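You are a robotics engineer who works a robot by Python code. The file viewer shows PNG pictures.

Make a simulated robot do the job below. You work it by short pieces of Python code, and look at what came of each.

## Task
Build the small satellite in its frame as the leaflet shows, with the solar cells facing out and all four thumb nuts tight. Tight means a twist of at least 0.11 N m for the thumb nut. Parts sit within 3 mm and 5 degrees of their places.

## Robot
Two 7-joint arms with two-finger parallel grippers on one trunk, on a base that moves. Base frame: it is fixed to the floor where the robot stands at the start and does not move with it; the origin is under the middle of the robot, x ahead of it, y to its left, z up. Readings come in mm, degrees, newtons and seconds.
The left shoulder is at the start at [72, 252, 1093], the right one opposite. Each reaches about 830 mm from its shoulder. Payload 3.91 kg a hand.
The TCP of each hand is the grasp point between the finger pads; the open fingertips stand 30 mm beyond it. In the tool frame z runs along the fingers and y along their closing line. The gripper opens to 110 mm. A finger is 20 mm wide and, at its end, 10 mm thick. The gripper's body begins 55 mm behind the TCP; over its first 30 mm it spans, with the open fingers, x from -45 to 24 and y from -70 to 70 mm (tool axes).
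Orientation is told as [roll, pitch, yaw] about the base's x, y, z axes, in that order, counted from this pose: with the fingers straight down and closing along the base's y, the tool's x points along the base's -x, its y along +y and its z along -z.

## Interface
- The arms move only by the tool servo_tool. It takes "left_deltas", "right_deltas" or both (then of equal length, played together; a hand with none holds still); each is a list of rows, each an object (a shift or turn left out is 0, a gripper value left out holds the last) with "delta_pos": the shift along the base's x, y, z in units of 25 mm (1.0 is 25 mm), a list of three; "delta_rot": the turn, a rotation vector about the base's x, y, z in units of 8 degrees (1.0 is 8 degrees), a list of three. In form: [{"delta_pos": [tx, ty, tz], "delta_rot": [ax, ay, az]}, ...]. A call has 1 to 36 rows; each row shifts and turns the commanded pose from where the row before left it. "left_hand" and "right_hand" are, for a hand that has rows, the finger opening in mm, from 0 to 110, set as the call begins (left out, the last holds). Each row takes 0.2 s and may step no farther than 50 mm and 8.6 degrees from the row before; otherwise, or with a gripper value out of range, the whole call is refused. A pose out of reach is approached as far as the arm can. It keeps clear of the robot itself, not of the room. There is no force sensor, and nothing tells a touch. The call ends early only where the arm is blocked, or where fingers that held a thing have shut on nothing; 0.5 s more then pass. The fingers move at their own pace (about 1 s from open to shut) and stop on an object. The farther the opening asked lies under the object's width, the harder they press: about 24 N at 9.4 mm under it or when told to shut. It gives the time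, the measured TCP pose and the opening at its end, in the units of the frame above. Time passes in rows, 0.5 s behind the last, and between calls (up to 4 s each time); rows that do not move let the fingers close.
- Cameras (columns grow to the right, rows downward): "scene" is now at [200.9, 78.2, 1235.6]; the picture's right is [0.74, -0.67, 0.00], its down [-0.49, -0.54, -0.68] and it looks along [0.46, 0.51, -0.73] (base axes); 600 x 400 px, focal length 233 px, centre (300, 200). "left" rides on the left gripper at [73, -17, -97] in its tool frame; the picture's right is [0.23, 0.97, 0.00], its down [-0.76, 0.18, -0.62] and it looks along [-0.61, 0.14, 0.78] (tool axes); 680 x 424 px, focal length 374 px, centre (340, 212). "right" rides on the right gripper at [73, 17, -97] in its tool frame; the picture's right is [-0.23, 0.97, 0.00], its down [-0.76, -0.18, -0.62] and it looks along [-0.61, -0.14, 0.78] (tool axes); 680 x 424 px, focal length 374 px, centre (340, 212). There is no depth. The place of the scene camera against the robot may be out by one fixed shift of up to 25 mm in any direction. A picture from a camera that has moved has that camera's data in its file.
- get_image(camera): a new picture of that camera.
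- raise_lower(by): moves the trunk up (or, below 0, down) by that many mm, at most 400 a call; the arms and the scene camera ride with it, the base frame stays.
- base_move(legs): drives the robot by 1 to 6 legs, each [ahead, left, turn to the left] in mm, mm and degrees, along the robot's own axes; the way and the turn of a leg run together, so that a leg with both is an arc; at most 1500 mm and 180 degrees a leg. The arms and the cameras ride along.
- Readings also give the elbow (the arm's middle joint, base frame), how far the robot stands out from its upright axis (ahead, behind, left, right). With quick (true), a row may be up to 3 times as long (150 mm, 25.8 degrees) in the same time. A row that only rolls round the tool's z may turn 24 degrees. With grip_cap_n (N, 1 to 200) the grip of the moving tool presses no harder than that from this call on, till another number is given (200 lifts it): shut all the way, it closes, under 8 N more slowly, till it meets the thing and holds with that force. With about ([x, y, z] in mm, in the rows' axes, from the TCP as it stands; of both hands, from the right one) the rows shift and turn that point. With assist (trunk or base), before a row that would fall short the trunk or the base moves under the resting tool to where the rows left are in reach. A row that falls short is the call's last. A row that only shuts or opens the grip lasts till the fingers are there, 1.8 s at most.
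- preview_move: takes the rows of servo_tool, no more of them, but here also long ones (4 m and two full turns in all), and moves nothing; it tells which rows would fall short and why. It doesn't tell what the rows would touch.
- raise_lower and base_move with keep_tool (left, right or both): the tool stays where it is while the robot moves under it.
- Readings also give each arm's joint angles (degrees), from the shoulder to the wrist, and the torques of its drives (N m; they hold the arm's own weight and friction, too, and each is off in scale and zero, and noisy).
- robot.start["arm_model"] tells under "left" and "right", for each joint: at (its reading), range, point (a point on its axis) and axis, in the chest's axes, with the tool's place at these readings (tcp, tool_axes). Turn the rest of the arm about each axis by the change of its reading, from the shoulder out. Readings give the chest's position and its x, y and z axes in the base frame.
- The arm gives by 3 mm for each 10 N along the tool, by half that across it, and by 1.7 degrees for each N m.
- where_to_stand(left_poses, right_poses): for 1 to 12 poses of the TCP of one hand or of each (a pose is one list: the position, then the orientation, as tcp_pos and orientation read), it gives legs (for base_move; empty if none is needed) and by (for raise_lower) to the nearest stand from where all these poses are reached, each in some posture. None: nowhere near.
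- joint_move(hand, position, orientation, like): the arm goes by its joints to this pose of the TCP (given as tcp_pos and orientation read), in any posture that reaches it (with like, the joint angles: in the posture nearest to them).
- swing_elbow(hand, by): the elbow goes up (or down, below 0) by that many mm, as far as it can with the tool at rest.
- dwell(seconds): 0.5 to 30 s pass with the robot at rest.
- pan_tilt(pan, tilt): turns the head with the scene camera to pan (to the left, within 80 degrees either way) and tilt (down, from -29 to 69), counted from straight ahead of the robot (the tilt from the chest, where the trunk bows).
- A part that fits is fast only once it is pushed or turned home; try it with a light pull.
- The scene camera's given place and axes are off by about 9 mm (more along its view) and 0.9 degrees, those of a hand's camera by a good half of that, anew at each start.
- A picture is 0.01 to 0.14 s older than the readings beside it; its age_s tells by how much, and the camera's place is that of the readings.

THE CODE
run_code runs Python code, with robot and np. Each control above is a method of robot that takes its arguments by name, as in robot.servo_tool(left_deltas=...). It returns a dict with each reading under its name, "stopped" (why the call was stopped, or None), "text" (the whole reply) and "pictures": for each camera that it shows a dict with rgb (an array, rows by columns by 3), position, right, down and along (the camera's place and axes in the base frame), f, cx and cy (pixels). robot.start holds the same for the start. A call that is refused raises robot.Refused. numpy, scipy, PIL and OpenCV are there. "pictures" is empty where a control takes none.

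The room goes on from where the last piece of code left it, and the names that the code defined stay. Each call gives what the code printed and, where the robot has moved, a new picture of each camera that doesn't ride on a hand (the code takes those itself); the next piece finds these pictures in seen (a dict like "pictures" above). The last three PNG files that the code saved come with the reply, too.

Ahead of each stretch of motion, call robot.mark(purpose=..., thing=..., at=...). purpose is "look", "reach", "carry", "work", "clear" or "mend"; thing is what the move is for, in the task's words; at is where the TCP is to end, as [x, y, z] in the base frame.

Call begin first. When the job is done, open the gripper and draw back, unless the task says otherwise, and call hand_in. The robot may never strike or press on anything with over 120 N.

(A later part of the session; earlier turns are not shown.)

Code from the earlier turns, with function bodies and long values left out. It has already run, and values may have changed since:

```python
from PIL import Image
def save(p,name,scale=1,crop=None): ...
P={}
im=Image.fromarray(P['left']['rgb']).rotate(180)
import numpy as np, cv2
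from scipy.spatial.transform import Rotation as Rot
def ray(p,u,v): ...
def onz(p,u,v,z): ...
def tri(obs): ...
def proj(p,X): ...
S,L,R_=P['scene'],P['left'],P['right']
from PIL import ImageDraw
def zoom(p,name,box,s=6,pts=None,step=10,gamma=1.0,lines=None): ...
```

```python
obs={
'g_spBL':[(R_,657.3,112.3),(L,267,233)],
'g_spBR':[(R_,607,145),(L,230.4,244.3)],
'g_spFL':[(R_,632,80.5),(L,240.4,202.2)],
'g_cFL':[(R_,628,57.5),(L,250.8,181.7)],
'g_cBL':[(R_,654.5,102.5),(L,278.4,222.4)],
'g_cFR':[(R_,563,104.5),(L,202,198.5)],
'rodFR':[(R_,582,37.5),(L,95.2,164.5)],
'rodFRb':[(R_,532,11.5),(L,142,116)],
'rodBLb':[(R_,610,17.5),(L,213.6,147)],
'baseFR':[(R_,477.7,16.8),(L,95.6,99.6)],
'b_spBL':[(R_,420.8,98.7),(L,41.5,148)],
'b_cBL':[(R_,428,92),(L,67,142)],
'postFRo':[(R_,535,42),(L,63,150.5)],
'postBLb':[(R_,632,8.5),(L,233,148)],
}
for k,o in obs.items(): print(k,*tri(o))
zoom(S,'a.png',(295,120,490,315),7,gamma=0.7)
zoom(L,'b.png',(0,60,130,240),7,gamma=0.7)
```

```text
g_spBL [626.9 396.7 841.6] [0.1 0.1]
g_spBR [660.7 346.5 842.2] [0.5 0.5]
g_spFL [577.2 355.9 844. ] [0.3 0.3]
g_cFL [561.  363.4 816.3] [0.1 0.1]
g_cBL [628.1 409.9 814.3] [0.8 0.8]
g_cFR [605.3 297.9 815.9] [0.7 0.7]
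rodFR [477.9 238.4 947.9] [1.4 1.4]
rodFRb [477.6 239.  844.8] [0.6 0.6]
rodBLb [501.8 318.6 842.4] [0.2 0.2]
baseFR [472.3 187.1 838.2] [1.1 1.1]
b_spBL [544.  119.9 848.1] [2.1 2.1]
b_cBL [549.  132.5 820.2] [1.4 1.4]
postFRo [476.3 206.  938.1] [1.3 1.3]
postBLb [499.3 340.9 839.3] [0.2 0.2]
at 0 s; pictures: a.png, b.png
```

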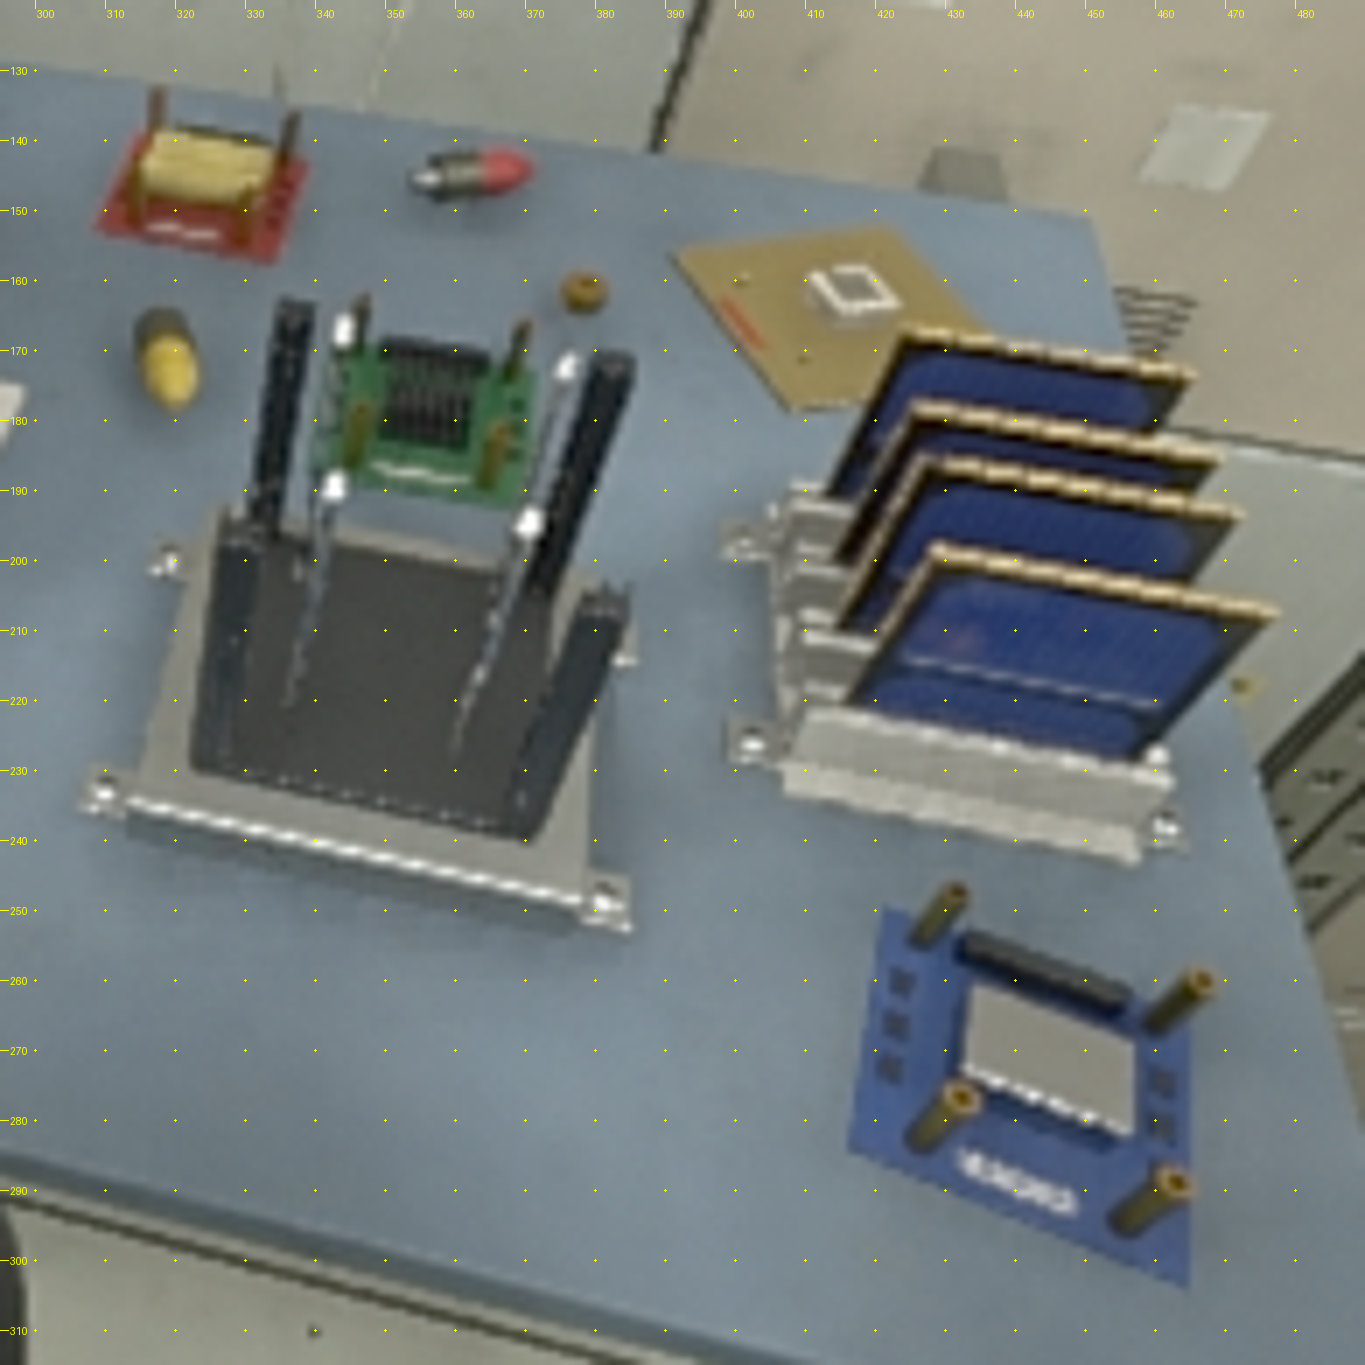

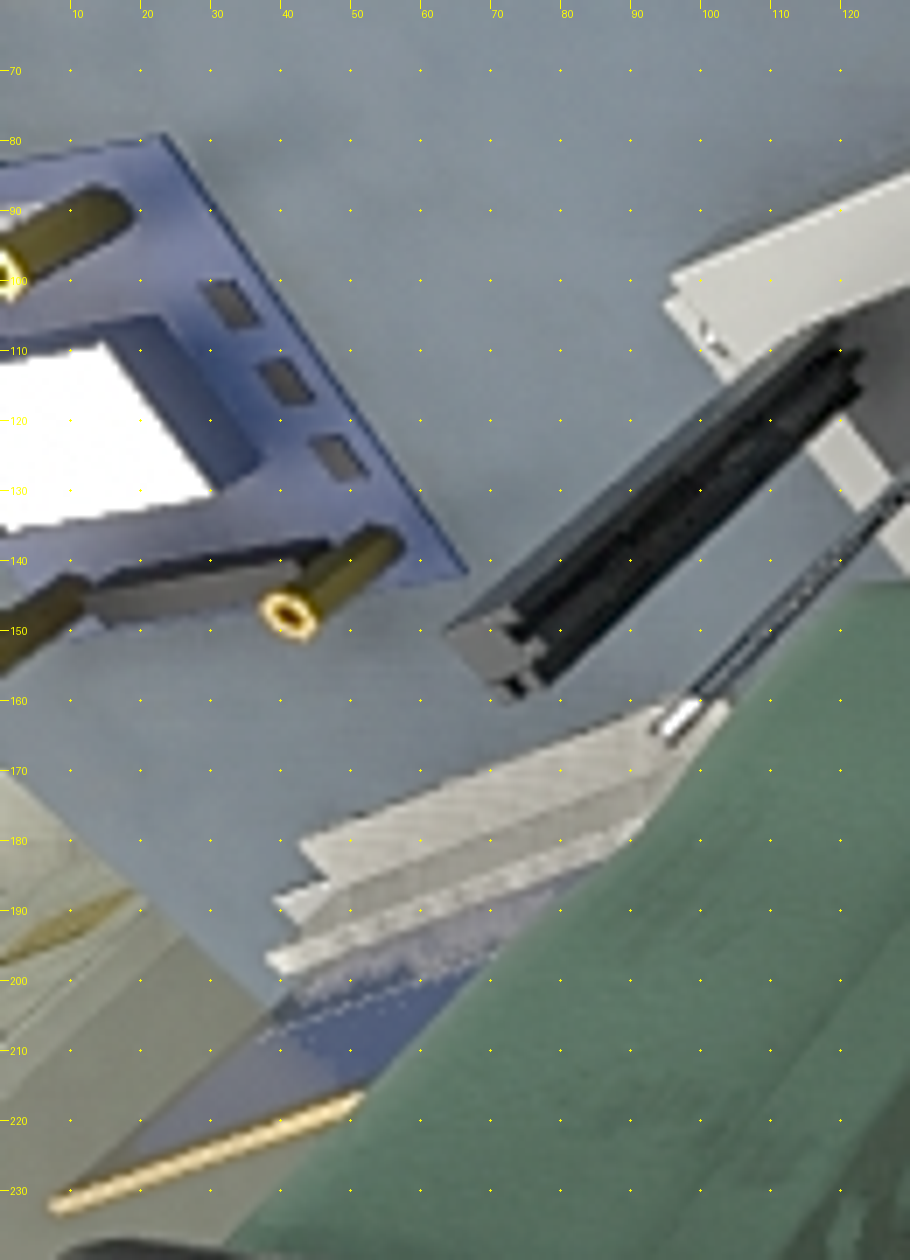

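```python
from scipy.optimize import least_squares
obs['b_cFL']=[(R_,395.5,34.5),(L,23,79.3)]
obs['p1R']=[(R_,422.3,188),(L,6.8,232.5)]
obs['rackFR']=[(R_,399.5,147),(L,42.7,180.7)]
obs['b_boxFL']=[(R_,392.7,67.5),(L,14.8,108.7)]
obs['b_boxBL']=[(R_,404.7,87.6),(L,30.5,130.7)]
so={'g_spBL':(347,162.7),'g_spBR':(370,166.3),'g_spFL':(346.8,178.3),'g_cFR':(370.5,193),'rodFR':(370.8,193.5),'rodFRb':(360,227.5),'baseFR':(378.5,248.8),'b_spBL':(431.7,247.2),'b_cBL':(421,249.4),'b_cFL':(416,284.2),'p1R':(477.6,207.2),'rackFR':(457.5,243),'b_boxFL':(432.5,273),'b_boxBL':(433.8,260.3)}
X={k:tri(obs[k])[0] for k in obs}
def adj(p,x):
    q=dict(p);Rm=Rot.from_rotvec(np.radians(x[3:6])).as_matrix()
    q['position']=p['position']+x[:3]
    for k in('right','down','along'): q[k]=Rm@p[k]
    return q
def res(x):
    q=adj(S,x); return np.concatenate([proj(q,X[k])-so[k] for k in so]+[x[3:6]/0.9*0.7,x[:3]/20*0.7])
s=least_squares(res,np.zeros(6)); print(s.x,s.fun)
S2=adj(S,s.x)
zt=814
for n,(u,v),z in [('tabFR',(506,338),zt),('tabF2',(295,284.5),zt),('tabBR',(450.5,151),zt),('tabB2',(295,129),zt),
 ('redFL',(308.5,152.7),zt+2),('redFR',(334,157.6),zt+2),('redBR',(339.3,143),zt+2),
 ('nut1',(378.3,161),zt+10),('nut2',(136.7,219.5),zt+10),('nut3',(193.7,233.7),zt+10),
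 ('lid1',(391,156),zt+2),('lid2',(408,178.8),zt+2),('lid3',(422,152.3),zt+2),
 ('leafBR',(270,231.5),zt),('leafBL',(115,186),zt),('leafBack',(298.5,175.5),zt),('yellowplug',(319,171),zt+10),('redplug',(362,144.5),zt+10),
 ('boltFL',(310,233.3),zt+5),('boltFR',(381.2,248.8),zt+5),('boltBL',(318.7,200),zt+5),('boltBR',(384.2,213.3),zt+5),
 ('rodFL',(343,188),948),('rodFR',(370.8,193.5),948),('rodBL',(344.3,165.5),948),('rodBR',(376.3,171),948)]:
    print(n,onz(S2,u,v,z))
print(X['p1R'],X['b_boxFL'],X['b_boxBL'],X['b_cFL'])
```

```text
[ 1.1 36.  -5.4 -0.5  0.1  0.3] [ 0.   0.2  0.2  0.  -0.1 -0.1 -0.2  0.3  0.3 -0.2 -0.8  1.3 -0.3 -0.   0.  -0.1  0.1 -0.5  0.  -0.6  0.3  0.4  0.5  0.1 -0.3 -0.3 -0.1 -0.3 -0.4
  0.1  0.3  0.   1.3 -0.2]
tabFR [504.9 -38.1 814. ]
tabF2 [313.3 248.9 814. ]
tabBR [936.9 245.5 814. ]
tabB2 [666.4 653.6 814. ]
redFL [606.2 523.4 816. ]
redFR [645.4 456.7 816. ]
redBR [713.5 496.4 816. ]
nut1 [718.7 356.5 824. ]
nut2 [147.3 587.1 824. ]
nut3 [224.  468.4 824. ]
lid1 [776.8 350.4 816. ]
lid2 [724.1 263.8 816. ]
lid3 [862.5 298.9 816. ]
leafBR [349.8 373.  814. ]
leafBL [138.7 750.6 814. ]
leafBack [517.3 468.4 814. ]
yellowplug [563.  436.9 824. ]
redplug [749.5 437.6 824. ]
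boltFL [408.6 309.6 819. ]
boltFR [489.9 186.6 819. ]
boltBL [490.7 365.5 819. ]
boltBR [573.4 236.3 819. ]
rodFL [451.8 278.6 948. ]
rodFR [476.9 238.4 948. ]
rodBL [500.5 317.6 948. ]
rodBR [532.9 267.2 948. ]
[622.6 103.2 916.1] [505.2  93.8 835.9] [531.  104.1 836.2] [474.2 102.5 822.5]
at 0 s; pictures: none, as the robot has not moved
```

```python
TH=np.radians(33.3); U=np.array([np.cos(TH),np.sin(TH),0]); V=np.array([-np.sin(TH),np.cos(TH),0]); Z=np.array([0,0,1.])
def uv(x): return np.array([x@U,x@V,x[2]])
def xy(u,v,z): return U*u+V*v+Z*z
o,d1=ray(L,273.5,12);_,d2=ray(L,303.5,293);n=np.cross(d1,d2)
os_,ds=ray(S2,290.5,75.5);t=((o-os_)@n)/(ds@n);print('leaf top right',uv(os_+t*ds))
print('leg foot',uv(onz(S2,369,365,0)))
r=robot.get_image(camera='left');print({k:v for k,v in r.items() if k!='pictures'}, r['pictures']['left']['position'])
cur=np.array(robot.start['left_tcp_pos'])
shift=xy(270,-120,0)-np.array([72,252,0]);print('shift',shift)
tgt=xy(832,64,855)-shift
r=robot.preview_move(left_deltas=[{'delta_pos':list((tgt-cur)/25),'delta_rot':[0,0,33/8]}])
print(r)
poses=[list(xy(832,64,850))+[0,0,33],list(xy(817,-200,845))+[0,0,-30],list(xy(445,410,845))+[0,0,90],list(xy(484,-222,850))+[0,0,22],list(xy(560,-39,1050))+[0,0,33],list(xy(515,-39,1050))+[0,0,123],list(xy(605,-39,1050))+[0,0,-57]]
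print(robot.where_to_stand(left_poses=poses))
```

```text
leaf top right [ 643.7  109.4 1080.8]
leg foot [ 463.7 -270.7    0. ]
{'stopped': None, 'text': 'taken', 'taken': ''} [ 251.3  417.  1245.2]
shift [ 219.6 -204.1    0. ]
{'stopped': None, 'text': 'every row is in reach', 'every row is in reach': '', 'pictures': {}}
{'stopped': None, 'text': 'legs: [[150.0, 75.0, 0.0], [0.0, 0.0, -15.0]]\nby: -100.0', 'legs': [[150.0, 75.0, 0.0], [0.0, 0.0, -15.0]], 'by': -100.0, 'pictures': {}}
at 0 s; pictures: scene
```

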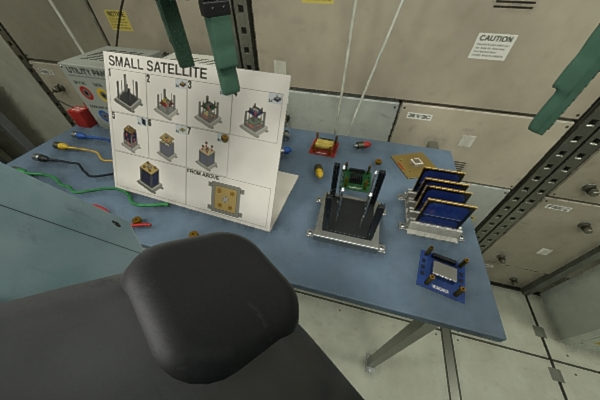

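```python
AM=robot.start['arm_model']
R0=np.diag([-1.,1,-1])
def Rt(rpy): return Rot.from_euler('xyz',rpy,degrees=True).as_matrix()@R0
def fk(q,chest_p,chest_ax,side='left'):
    m=AM[side];Rm=np.eye(3);t=np.zeros(3);pts=[]
    for i in range(7):
        p=np.array(m['point'][i]);a=np.array(m['axis'][i]);a=a/np.linalg.norm(a)
        pts.append(Rm@p+t)
        Ri=Rot.from_rotvec(a*np.radians(q[i]-m['at'][i])).as_matrix()
        t=Rm@(p-Ri@p)+t;Rm=Rm@Ri
    C=np.array(chest_ax).T
    tcp=C@(Rm@np.array(m['tcp'])+t)+chest_p
    return tcp,C@Rm@np.array(m['tool_axes']).T,np.array(pts)@C.T+chest_p
cp=np.array(robot.start['chest position']);ca=np.array(robot.start['chest axes'])
q0=np.array(robot.start['left_joint angles'])
print(fk(q0,cp,ca))
rng=np.array(AM['left']['range'])
def ik(pos,rpy,cp,ca,q0,ez=None):
    Rd=Rt(rpy)
    def f(q):
        t,Rm,pts=fk(q,cp,ca)
        r=[t-pos,np.degrees(Rot.from_matrix(Rm@Rd.T).as_rotvec())*5,(q-q0)*0.003]
        if ez is not None: r.append([(pts[3][2]-ez)*0.05])
        return np.concatenate(r)
    s=least_squares(f,np.clip(q0,rng[:,0]+1,rng[:,1]-1),bounds=(rng[:,0],rng[:,1]))
    t,Rm,pts=fk(s.x,cp,ca)
    return s.x,np.linalg.norm(s.fun[:6]),pts
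T={'red':(832,64,850,31),'green':(710,-44,850,33),'blue':(484,-222,850,22),'lid':(817,-200,845,-31),'nut2':(445,410,845,90),'frameLo':(560,-39,895,33),'panF':(515,-39,1070,123),'panB':(605,-39,1070,-57),'rack':(580,-205,930,121),'rackHi':(580,-205,1070,-59)}
for su,sv,dz in [(260,-60,0),(260,-60,60)]:
    sh=xy(su,sv,0)-np.array([72,252,0])+Z*dz;print('shift',sh,'base uv',uv(sh))
    for k,(u,v,z,yw) in T.items():
        q,e,pts=ik(xy(u,v,z),[0,0,yw],cp+sh,ca,q0)
        print(k,q,round(e,1),'elbow',uv(pts[3]))
```

```text
(array([ 323.4,  434.9, 1146.4]), array([[-1., -0., -0.],
       [-0.,  1.,  0.],
       [ 0.,  0., -1.]]), array([[  71.6,  183.2, 1093. ],
       [  71.6,  253.2, 1093. ],
       [  55.4,  340.4, 1139. ],
       [  44.6,  542. , 1259. ],
       [ 138.7,  523.3, 1296. ],
       [ 323.5,  434.9, 1336.4],
       [ 323.5,  434.9, 1281.5]]))
shift [ 178.3 -159.4    0. ] base uv [  61.5 -231.1    0. ]
red [ 78.3  66.6 -32.1  58.8  67.2 -97.1  13.7] 0.0 elbow [ 530.   121.9 1013.7]
green [ 54.6  74.8 -21.8 101.2  77.  -95.9  49.5] 0.0 elbow [ 490.1  171.1 1015.3]
blue [-18.4 138.9  29.1 138.9  89.4 -48.1 103.4] 0.0 elbow [ 552.3   -1.8 1245.2]
lid [-38.4 142.7  29.8  63.  131.3 -60.6 -25.9] 0.0 elbow [ 585.6  -45.4 1168.4]
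nut2 [  90.2  136.9 -107.7   86.6  119.1  -55.5   26.9] 0.0 elbow [ 231.2  257.5 1197.1]
frameLo [ 44.9 114.6 -30.9 135.2  97.6 -63.2  66.6] 0.0 elbow [ 424.4  203.2 1220. ]
panF [ 55.4 147.  -20.6 134.2 138.9 -68.3 133.4] 0.0 elbow [ 289.   149.9 1352.5]
panB [  48.3  103.5    4.2  117.6  112.4 -103.3  -28.4] 0.0 elbow [ 440.9  209.2 1178.2]
rack [  2.6 147.   10.7 124.4 126.  -43.8 160.1] 0.0 elbow [ 488.5    2.6 1329.3]
rackHi [ 10.8 132.4  31.3 116.3 128.2 -77.8 -18. ] 0.0 elbow [ 475.3   81.5 1307. ]
shift [ 178.3 -159.4   60. ] base uv [  61.5 -231.1   60. ]
red [ 73.7  64.1 -33.5  55.   67.6 -89.5  12.4] 0.0 elbow [ 528.   115.1 1053.9]
green [ 49.9  72.1 -24.3  98.4  72.8 -88.9  48.3] 0.0 elbow [ 485.7  167.5 1054.8]
blue [-33.6 136.6  33.3 135.4  75.5 -50.4 109.7] 0.0 elbow [ 578.5   -8.3 1241.7]
lid [ 89.3  42.1 -50.2  59.1  61.7 -92.7 -22.6] 0.0 elbow [ 569.8  -15.4 1034.5]
nut2 [  91.1  130.3 -117.5   83.6  123.3  -46.1   24.6] 0.0 elbow [ 261.   265.  1235.9]
frameLo [ 37.6 107.8 -33.  133.6  85.9 -59.8  71.4] 0.0 elbow [ 448.7  202.6 1241.6]
panF [ 48.5 147.  -26.1 139.9 132.6 -55.  135.6] 0.0 elbow [ 316.   134.8 1419.7]
panB [ 54.1 106.3 -13.6 122.4 108.5 -91.1 -29.7] 0.0 elbow [ 429.7  214.5 1244.3]
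rack [ -7.3 147.   10.8 124.2 115.6 -36.6 168. ] 0.0 elbow [ 520.6  -18.5 1358.7]
rackHi [  5.5 131.1  28.7 121.1 121.5 -70.  -14.4] 0.0 elbow [ 493.3   77.  1350.4]
at 0 s; pictures: none, as the robot has not moved
```

```python
def rotz(a): return Rot.from_euler('z',a,degrees=True).as_matrix()
def leafdist(P3):
    p=uv(P3); a=np.array([497,814.]);b=np.array([644,1081.]);w=np.array([p[0],p[2]])
    t=np.clip((w-a)@(b-a)/((b-a)@(b-a)),0,1);d=np.linalg.norm(w-a-t*(b-a))
    return np.hypot(d,max(0,110-p[1]))
def armclear(pts):
    return min(leafdist(a+(b-a)*t) for a,b in[(pts[1],pts[3]),(pts[3],pts[4]),(pts[4],pts[5])] for t in np.linspace(0,1,12))
for j in(144,140,50,40,30):
    q=q0.copy();q[3]=j;_,_,pts=fk(q,cp,ca);print(j,np.linalg.norm(pts[5]-pts[1]))
for su,sv,hd in [(245,-115,0),(245,-115,-15)]:
    Rz=rotz(hd);sh=xy(su,sv,0)-Rz@np.array([72,252,0]);print('shift',sh,'base uv',uv(sh))
    for k,(u,v,z,yw) in T.items():
        for ez in (1120,1220,1320):
            q,e,pts=ik(xy(u,v,z),[0,0,yw],Rz@cp+sh,ca@Rz.T,np.array([10,125,10,110,110,-70,40.]),ez)
            if e<2: print(k,q.round(),'elbow',uv(pts[3]).round(),round(armclear(pts)))
```

```text
144 255.9915223198781
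140 276.3177894271438
50 605.4393881236069
40 621.9314299629317
30 633.6989494349623
shift [ 195.9 -213.6    0. ] base uv [  46.5 -286.1    0. ]
red [-40. 114.  36.  44. 122. -72.   0.] elbow [ 534.   52. 1120.] 43
red [-33. 128.  -7.  45. 164. -63. -13.] elbow [ 552.    3. 1156.] 92
red [-33. 128.  -7.  45. 164. -62. -13.] elbow [ 552.    3. 1157.] 92
green [ -4.  97.  19.  96.  95. -74.  42.] elbow [ 470.  132. 1120.] 67
green [  3. 119.  -9.  96. 118. -52.  34.] elbow [ 490.   76. 1220.] 106
green [ -8. 143. -25.  96. 164. -34.   3.] elbow [ 513.  -39. 1278.] 155
blue [-40. 108.  56. 142.  82. -76.  91.] elbow [ 521.   74. 1120.] 132
blue [-12. 124.  21. 142.  86. -55.  94.] elbow [ 521.   26. 1220.] 203
blue [ -5. 147.   5. 142.  91. -30.  95.] elbow [ 498.  -66. 1306.] 301
lid [-49. 129.  57.  61. 109. -72. -25.] elbow [ 569.  -37. 1120.] 168
lid [-34. 147.   8.  61. 154. -55. -42.] elbow [ 565. -111. 1190.] 253
lid [-34. 147.   8.  62. 154. -55. -42.] elbow [ 565. -111. 1190.] 253
nut2 [ 111.  133. -105.   68.  105.  -72.   22.] elbow [ 219.  218. 1120.] 152
nut2 [  65.  122. -116.   68.  164.  -49.   -3.] elbow [ 325.  188. 1213.] 152
nut2 [  65.  122. -116.   68.  164.  -49.   -3.] elbow [ 325.  188. 1213.] 152
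frameLo [104. 108. -79. 130.  91. -83.  56.] elbow [ 365.  197. 1120.] 145
frameLo [ 59. 117. -48. 130.  99. -63.  54.] elbow [ 374.  167. 1220.] 157
frameLo [ 31. 136. -38. 130. 116. -38.  43.] elbow [ 398.   78. 1320.] 167
panF [ 114.  106.  -49.  130.  115. -115.  154.] elbow [ 370.  195. 1120.] 224
panF [ 80. 123. -30. 130. 121. -95. 142.] elbow [ 310.  188. 1220.] 261
panF [ 64. 142. -30. 130. 132. -75. 128.] elbow [ 264.  131. 1320.] 266
panB [  95.   96.  -36.  113.  105. -115.  -36.] elbow [ 422.  168. 1123.] 169
panB [ 61. 115. -18. 113. 115. -95. -43.] elbow [ 378.  166. 1220.] 215
panB [ 48. 136. -23. 113. 131. -75. -56.] elbow [ 342.  112. 1320.] 236
rack [-40. 104.  74. 125.  95. -89. 169.] elbow [ 505.   94. 1120.] 136
rack [  1. 117.  23. 125. 105. -70. 166.] elbow [ 491.   73. 1220.] 195
rack [  9. 140.   2. 125. 122. -46. 154.] elbow [ 463.   -1. 1320.] 279
rackHi [ -52.  110.  113.  117.  107. -115.   -8.] elbow [ 526.   66. 1122.] 131
rackHi [  3. 114.  47. 117. 117. -95. -16.] elbow [ 482.   85. 1220.] 213
rackHi [ 23. 133.  14. 117. 131. -75. -29.] elbow [ 424.   54. 1320.] 310
shift [ 133.1 -186.4    0. ] base uv [   9.  -228.9    0. ]
red [ 154.   84. -147.   44.  109.  -77.    3.] elbow [ 530.   62. 1101.] 30
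red [ 154.   84. -147.   44.  110.  -77.    3.] elbow [ 530.   62. 1102.] 31
red [ 154.   84. -147.   44.  110.  -77.    3.] elbow [ 530.   61. 1102.] 31
green [ 91. 103. -76.  96.  95. -74.  42.] elbow [ 470.  132. 1120.] 67
green [ 31. 116. -41.  96. 118. -52.  34.] elbow [ 490.   76. 1220.] 106
green [  3. 135. -42.  96. 164. -34.   3.] elbow [ 514.  -39. 1278.] 155
blue [  9.  96.   6. 142.  81. -76.  91.] elbow [ 521.   74. 1120.] 132
blue [ 10. 116.  -4. 142.  86. -55.  94.] elbow [ 521.   26. 1220.] 203
blue [  4. 145. -12. 142.  93. -24.  95.] elbow [ 490.  -92. 1320.] 321
lid [-43. 114.  50.  62. 108. -72. -25.] elbow [ 570.  -36. 1120.] 168
lid [-28. 138.  -9.  62. 164. -53. -47.] elbow [ 563. -131. 1196.] 271
lid [-28. 138.  -9.  62. 164. -53. -47.] elbow [ 563. -131. 1197.] 271
nut2 [ 109.  147. -110.   68.  109.  -70.   21.] elbow [ 225.  217. 1133.] 152
nut2 [  80.  132. -134.   68.  164.  -49.   -3.] elbow [ 326.  188. 1213.] 152
nut2 [  80.  132. -134.   68.  164.  -49.   -3.] elbow [ 325.  188. 1213.] 152
frameLo [111. 123. -87. 130.  91. -83.  56.] elbow [ 365.  197. 1120.] 145
frameLo [ 78. 127. -70. 130.  99. -63.  54.] elbow [ 374.  167. 1220.] 157
frameLo [ 45. 138. -59. 130. 116. -38.  43.] elbow [ 398.   78. 1320.] 167
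panF [ 117.  121.  -52.  130.  115. -115.  154.] elbow [ 370.  195. 1120.] 224
panF [ 91. 135. -44. 130. 121. -95. 142.] elbow [ 310.  188. 1220.] 261
panF [ 77. 147. -44. 130. 128. -80. 133.] elbow [ 275.  152. 1293.] 266
panB [ 113.  111.  -54.  113.  105. -115.  -36.] elbow [ 422.  168. 1123.] 169
panB [ 81. 125. -41. 113. 115. -95. -43.] elbow [ 378.  166. 1220.] 215
panB [ 60. 142. -42. 113. 131. -75. -56.] elbow [ 342.  112. 1320.] 236
rack [ 56.  95. -24. 125.  95. -89. 169.] elbow [ 505.   95. 1120.] 136
rack [ 33. 113. -12. 125. 105. -70. 166.] elbow [ 492.   73. 1220.] 195
rack [ 22. 136. -18. 125. 122. -46. 154.] elbow [ 463.   -1. 1320.] 279
rackHi [ -31.   95.   92.  117.  107. -115.   -8.] elbow [ 526.   66. 1122.] 131
rackHi [ 40. 111.   7. 117. 117. -95. -16.] elbow [ 482.   85. 1220.] 213
rackHi [ 40. 133.  -8. 117. 131. -75. -29.] elbow [ 424.   54. 1320.] 310
at 0 s; pictures: none, as the robot has not moved
```

```python
for n,(u,v) in {'rail foot':(88,80),'rail2':(50,124),'rail3':(110,158),'cab corner':(258,215),'wall corner':(305,230),'wall':(378,175),'panelseam':(149,118)}.items():
    p=onz(R_,u,v,0);print(n,p,uv(p))
for su,sv,hd in [(290,-215,0)]:
    Rz=rotz(hd);sh=xy(su,sv,0)-Rz@np.array([72,252,0]);print('shift',sh,'base uv',uv(sh))
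    for k,(u,v,z,yw) in {'red':T['red'],'redHi':(832,64,1000,31),'green':T['green'],'frameLo':T['frameLo'],'frameHi':(560,-39,1050,33)}.items():
        for ez in (1100,1220):
            q,e,pts=ik(xy(u,v,z),[0,0,yw],Rz@cp+sh,ca@Rz.T,np.array([10,125,10,110,110,-70,40.]),ez)
            if e<2: print(k,q.round(),'elbow',uv(pts[3]).round(),round(armclear(pts)))
print(onz(S2,369,365,0))
```

```text
rail foot [ 592.5 -866.4    0. ] [   19.5 -1049.5     0. ]
rail2 [  701.9 -1104.1     0. ] [  -19.5 -1308.2     0. ]
rail3 [ 878.4 -976.3    0. ] [  198.2 -1298.3     0. ]
cab corner [1279.3 -518.3    0. ] [  784.7 -1135.5     0. ]
wall corner [1409.9 -343.1    0. ] [  990.  -1060.8     0. ]
wall [1193.8   26.9    0. ] [1012.5 -632.9    0. ]
panelseam [ 763.3 -739.     0. ] [  232.3 -1036.8     0. ]
shift [ 288.4 -272.5    0. ] base uv [  91.5 -386.1    0. ]
red [-39.  99.  49.  47. 107. -77.  -6.] elbow [ 533.   16. 1100.] 58
red [-23. 119. -19.  47. 164. -61. -23.] elbow [ 569.  -43. 1162.] 117
redHi [ -66.  101.  125.   44.   67. -109.   -8.] elbow [ 542.    6. 1101.] 79
redHi [ -1. 121. -19.  44. 148. -80. -17.] elbow [ 540.  -31. 1220.] 166
green [110. 103. -91. 100.  90. -79.  31.] elbow [ 437.   86. 1101.] 91
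green [ 34. 116. -41. 100. 114. -52.  25.] elbow [ 472.   36. 1220.] 121
frameLo [118. 127. -91. 131.  90. -87.  36.] elbow [ 296.  120. 1100.] 163
frameLo [ 82. 131. -75. 131.  99. -63.  34.] elbow [ 317.   94. 1220.] 167
frameHi [ 122.  121.  -62.  124.  107. -115.   40.] elbow [ 333.  118. 1102.] 212
frameHi [ 89. 134. -50. 124. 117. -91.  31.] elbow [ 283.   95. 1220.] 234
[536.2  28.3   0. ]
at 0 s; pictures: none, as the robot has not moved
```

```python
robot.mark(purpose='look',thing='table leg and thumb nuts',at=[324,434,1147])
r=robot.pan_tilt(pan=30,tilt=69)
print(r['text'])
p=robot.get_image(camera='scene')['pictures']['scene'];Sdown=p
print({k:v for k,v in p.items() if k!='rgb'})
zoom(p,'a.png',(0,0,600,400),2,step=50,gamma=0.7)
```

```text
t: 1.1
left_tcp_pos: [323.9, 434.4, 1147.1]
left_orientation: [0.0, -0.1, 0.1]
left_width: 110.0
left_joint angles: [49.7, 119.2, 6.9, 115.1, 127.6, -101.2, 25.6]
left_joint torques: [3.74, 10.73, 6.11, -3.79, -0.01, 0.06, 0.12]
left_elbow: [44.8, 544.0, 1258.8]
right_tcp_pos: [429.3, 47.6, 1174.2]
right_orientation: [0.0, -0.1, 0.0]
right_width: 110.3
right_joint angles: [141.7, -0.2, -67.8, 76.8, -72.4, 115.2, -94.8]
right_joint torques: [15.75, 1.62, 9.22, -2.37, -0.08, 0.09, 0.07]
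right_elbow: [377.1, -222.3, 1226.7]
trunk travel left (down, up): [-357.0, 157.0]
robot x, y, heading: [-1.0, 2.6, 0.1]
stands out: [480.0, 304.0, 620.0, 315.0]
chest position: [54.3, 1.2, 1103.1]
chest axes: [[0.8637, 0.0, -0.5041], [0.0, 1.0, 0.0], [0.5041, 0.0, 0.8637]]
head pan, tilt: [40.9, 55.2]
cut short: leg 1
{'position': array([ 200.5,   61.2, 1221. ]), 'right': array([ 0.7, -0.8,  0. ]), 'down': array([-0.6, -0.5, -0.6]), 'along': array([ 0.4,  0.4, -0.8]), 'f': 232.7, 'cx': 300.0, 'cy': 200.0, 'age_s': 0.038}
at 1 s; pictures: scene, a.png
```

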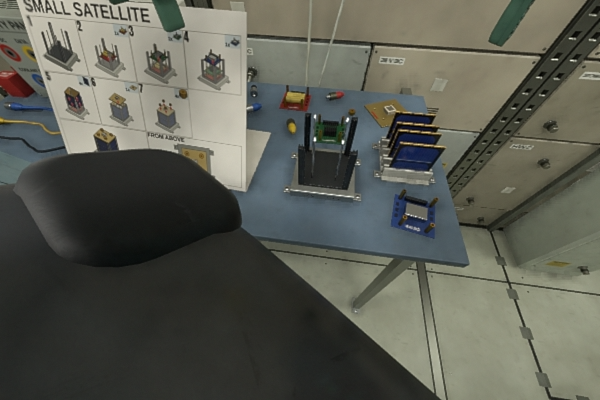

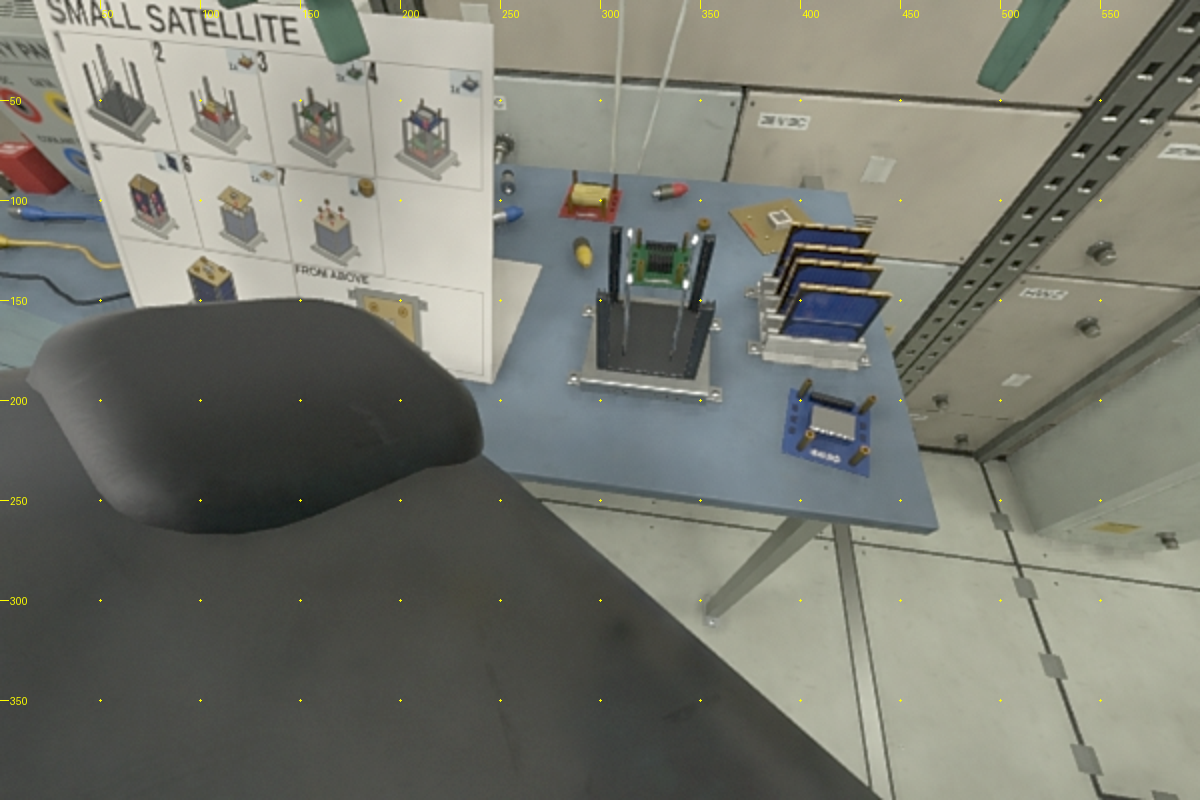

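```python
for u in (832,900,960,1020):
    r=robot.where_to_stand(right_poses=[list(xy(u,64,850))+[0,0,33]])
    print(u,r['text'].replace('\n',' '), uv(np.array(r['legs'][0][:2]+[0])) if r.get('legs') else None)
poses=[list(xy(832,64,850))+[0,0,33],list(xy(817,-200,845))+[0,0,-30],list(xy(445,410,845))+[0,0,90],list(xy(484,-222,850))+[0,0,22],list(xy(560,-39,1050))+[0,0,33],list(xy(515,-39,1050))+[0,0,123],list(xy(605,-39,1050))+[0,0,-57]]
r=robot.where_to_stand(right_poses=poses);print(r['text'])
def ik(pos,rpy,cp,ca,q0,ez=None,side='right'):
    Rd=Rt(rpy)
    def f(q):
        t,Rm,pts=fk(q,cp,ca,side)
        r=[t-pos,np.degrees(Rot.from_matrix(Rm@Rd.T).as_rotvec())*5,(q-q0)*0.003]
        if ez is not None: r.append([(pts[3][2]-ez)*0.05])
        return np.concatenate(r)
    s=least_squares(f,np.clip(q0,rng[:,0]+1,rng[:,1]-1),bounds=(rng[:,0],rng[:,1]))
    t,Rm,pts=fk(s.x,cp,ca,side)
    return s.x,np.linalg.norm(s.fun[:6]),pts
qr=np.array(robot.start['right_joint angles'])
for su,sv,hd in [(245,-20,38)]:
    Rz=rotz(hd);sh=xy(su,sv,0)-Rz@np.array([72,-252,0]);print('shift',sh,'base uv',uv(sh))
    for k,(u,v,z,yw) in T.items():
        for ez in (1100,1220):
            q,e,pts=ik(xy(u,v,z),[0,0,yw],Rz@cp+sh,ca@Rz.T,np.array([120,50,-70,100,-90,90,-40.]),ez)
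            if e<2: print(k,q.round(),'elbow',uv(pts[3]).round(),round(armclear(pts)))
for n,(u,v),z in [('tabBL',(70,126.5),814),('tabL',(8,163),814),('utilTopL',(59,62),1000)]: print(n,uv(onz(S2,u,v,z)))
```

```text
832 legs: [[150.0, 300.0, 0.0], [0.0, 0.0, 30.0]] by: 0.0 [290.1 168.4   0. ]
900 legs: [[150.0, 375.0, 0.0], [0.0, 0.0, 30.0]] by: 0.0 [331.3 231.1   0. ]
960 legs: [[75.0, 375.0, 0.0], [0.0, 0.0, 60.0]] by: 0.0 [268.6 272.3   0. ]
1020 legs: [[150.0, 450.0, 0.0], [0.0, 0.0, 60.0]] by: 100.0 [372.4 293.8   0. ]
legs: [[75.0, 300.0, 0.0], [0.0, 0.0, 60.0]]
by: -100.0
shift [  3.9 272.    0. ] base uv [152.6 225.3   0. ]
red [ 123.   22. -108.   55.  -78.   78. -142.] elbow [ 571.  -89. 1100.] 148
red [ 137.   12. -147.   55.  -40.   62. -152.] elbow [ 570.  -43. 1164.] 129
green [ 124.   53. -104.   97.  -89.   79. -131.] elbow [ 487. -249. 1100.] 173
green [ 151.   39. -147.   97.  -66.   54. -137.] elbow [ 502. -197. 1210.] 173
blue [ 112.  106.  -94.  131.  -96.   79. -138.] elbow [ 210. -351. 1100.] 353
blue [  46.  116.  -45.  131.  -87.   54. -137.] elbow [ 257. -328. 1220.] 353
lid [ 124.   45. -113.   51.  -75.   76. -108.] elbow [ 516. -214. 1100.] 327
lid [ 136.   38. -147.   51.  -47.   65. -114.] elbow [ 529. -187. 1145.] 316
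nut2 [ 123.  -16. -102.   95.  -89.   78. -122.] elbow [ 546.  126. 1100.] 95
nut2 [ 145.  -23. -116.   95.  -66.   55. -127.] elbow [ 506.  158. 1203.] 152
frameLo [ 124.   70.  -96.  132.  -91.   87. -113.] elbow [ 411. -309. 1100.] 167
frameLo [ 167.   58. -147.  132.  -82.   64. -115.] elbow [ 415. -279. 1215.] 167
panB [125.  59. -65. 114. -75. 115. -26.] elbow [ 459. -274. 1123.] 236
panB [ 165.   59. -114.  114.  -64.   95.  -33.] elbow [ 413. -278. 1220.] 236
rackHi [143.  83. -85. 110. -77. 115. -53.] elbow [ 337. -338. 1124.] 368
rackHi [ 170.   82. -114.  110.  -75.  111.  -54.] elbow [ 328. -339. 1142.] 368
tabBL [730.2 924.3 814. ]
tabL [527.5 914.3 814. ]
utilTopL [ 787.  861. 1000.]
at 1 s; pictures: scene
```

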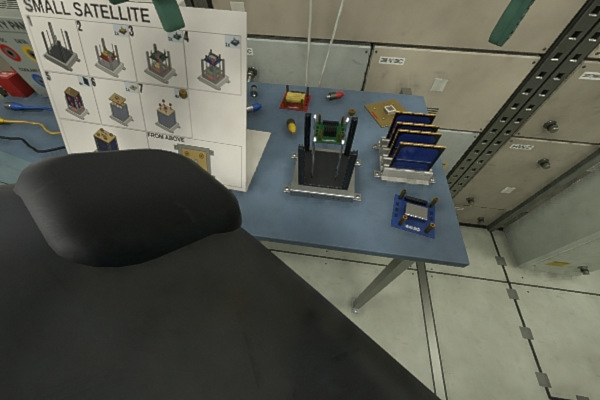

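```python
import pickle
PICS={}
def snap(name,cam,rd):
    p=robot.get_image(camera=cam)['pictures'][cam]
    p=dict(p);p['cam']=cam;p['rd']={k:v for k,v in rd.items() if k not in('pictures','text')}
    PICS[name]=p
    return p
for n,p,c in(('S0',S,'scene'),('L0',L,'left'),('R0',R_,'right')):
    p=dict(p);p['cam']=c;p['rd']={k:v for k,v in robot.start.items() if k not in('pictures','text','arm_model')};PICS[n]=p
robot.mark(purpose='reach',thing='red board',at=[313,573,1174])
r=robot.base_move(legs=[[94*.3,260.6*.3,38*.3]])
print(r['text'])
for c,n in(('right','R1'),('left','L1'),('scene','S1')):
    p=snap(n,c,r);print(p['position']);zoom(p,n+'.png',(0,0,p['rgb'].shape[1],p['rgb'].shape[0]),2,step=50,gamma=0.8)
```

```text
t: 2.9
left_tcp_pos: [252.0, 570.9, 1145.7]
left_orientation: [0.0, -0.1, 11.5]
left_width: 110.0
left_joint angles: [49.7, 119.2, 6.9, 115.1, 127.6, -101.2, 25.6]
left_joint torques: [3.53, 10.62, 6.19, -3.9, 0.02, 0.11, 0.1]
left_elbow: [-42.1, 622.0, 1257.8]
right_tcp_pos: [433.0, 213.4, 1173.9]
right_orientation: [-0.1, -0.1, 11.4]
right_width: 110.3
right_joint angles: [141.7, -0.2, -67.8, 76.8, -72.4, 115.2, -94.8]
right_joint torques: [15.41, 1.43, 9.2, -2.49, -0.05, 0.14, 0.08]
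right_elbow: [432.9, -59.5, 1222.6]
trunk travel left (down, up): [-357.0, 157.0]
robot x, y, heading: [25.1, 80.6, 11.5]
stands out: [480.0, 304.0, 620.0, 315.0]
chest position: [74.2, 92.8, 1102.7]
chest axes: [[0.8466, 0.1706, -0.5042], [-0.1977, 0.9803, -0.0003], [0.4941, 0.0999, 0.8636]]
head pan, tilt: [40.9, 55.2]
[ 357.3  216.5 1269.6]
[ 183.3  539.4 1244.1]
[ 204.9  181.7 1220.9]
at 3 s; pictures: scene, R1.png, L1.png, S1.png
```

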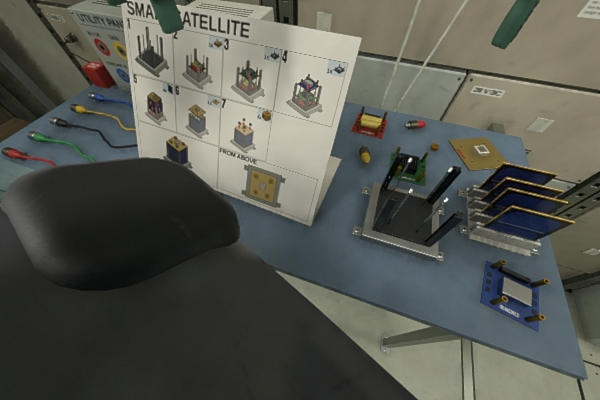

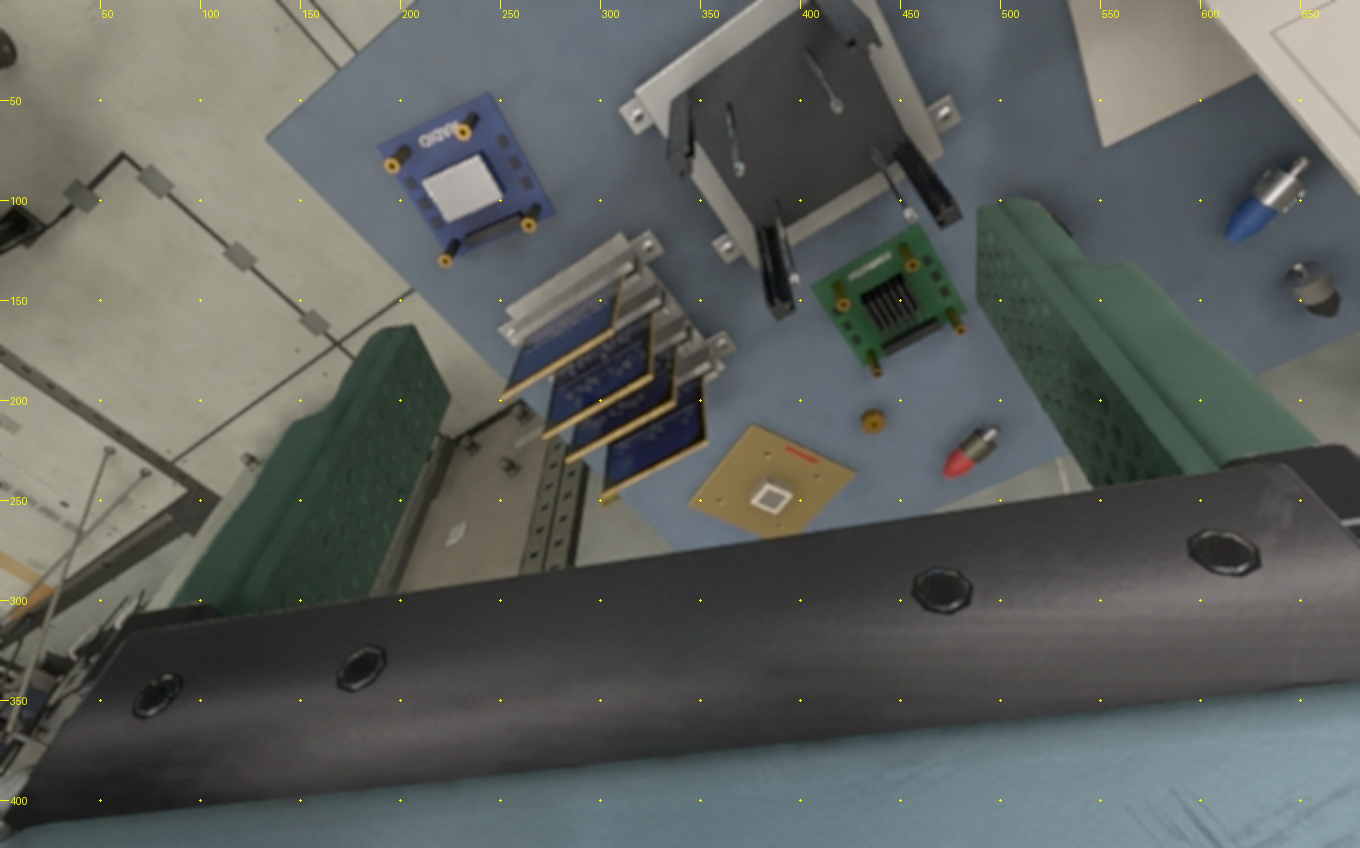

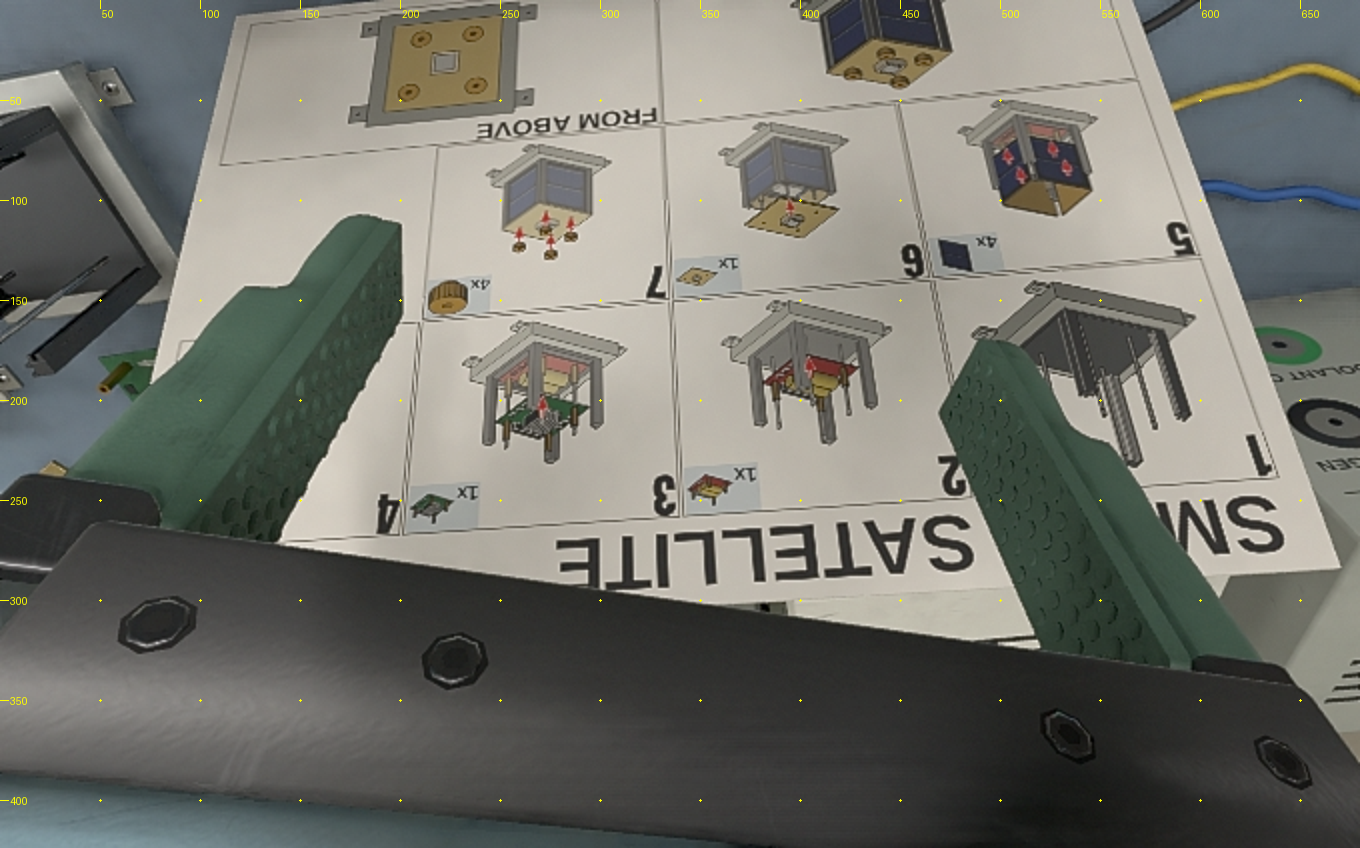

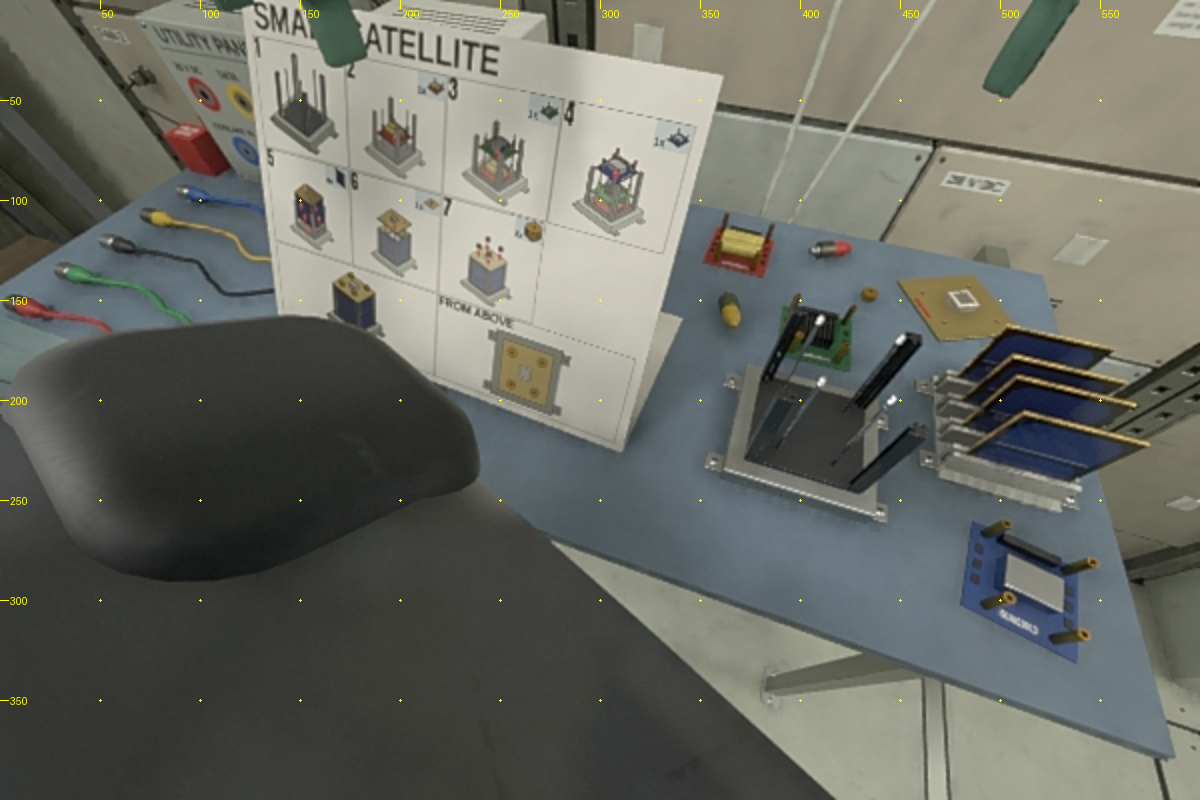

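```python
L1=PICS['L1']
e_up=(xy(644,0,1081)-xy(497,0,814));Hh=np.linalg.norm(e_up);e_up/=Hh
nrm=np.cross(e_up,V);O=xy(497,115,814)
def warp(p,O,ex,ey,w,h,s):
    gx,gy=np.meshgrid((np.arange(int(w*s))+.5)/s,(np.arange(int(h*s))+.5)/s)
    Xw=O+gx[...,None]*ex+gy[...,None]*ey
    q=proj(p,Xw).astype(np.float32)-0.5
    return cv2.remap(p['rgb'],q[...,0],q[...,1],cv2.INTER_CUBIC)
Image.fromarray(warp(L1,O+V*440+e_up*310,-V,-e_up,450,320,3.6)).save('a.png')
Image.fromarray(warp(L1,O+V*165+e_up*100,-V,-e_up,110,105,10)).save('b.png')
zoom(PICS['R1'],'c.png',(240,0,500,270),5,gamma=0.7)
```

```text
at 3 s; pictures: a.png, b.png, c.png
```

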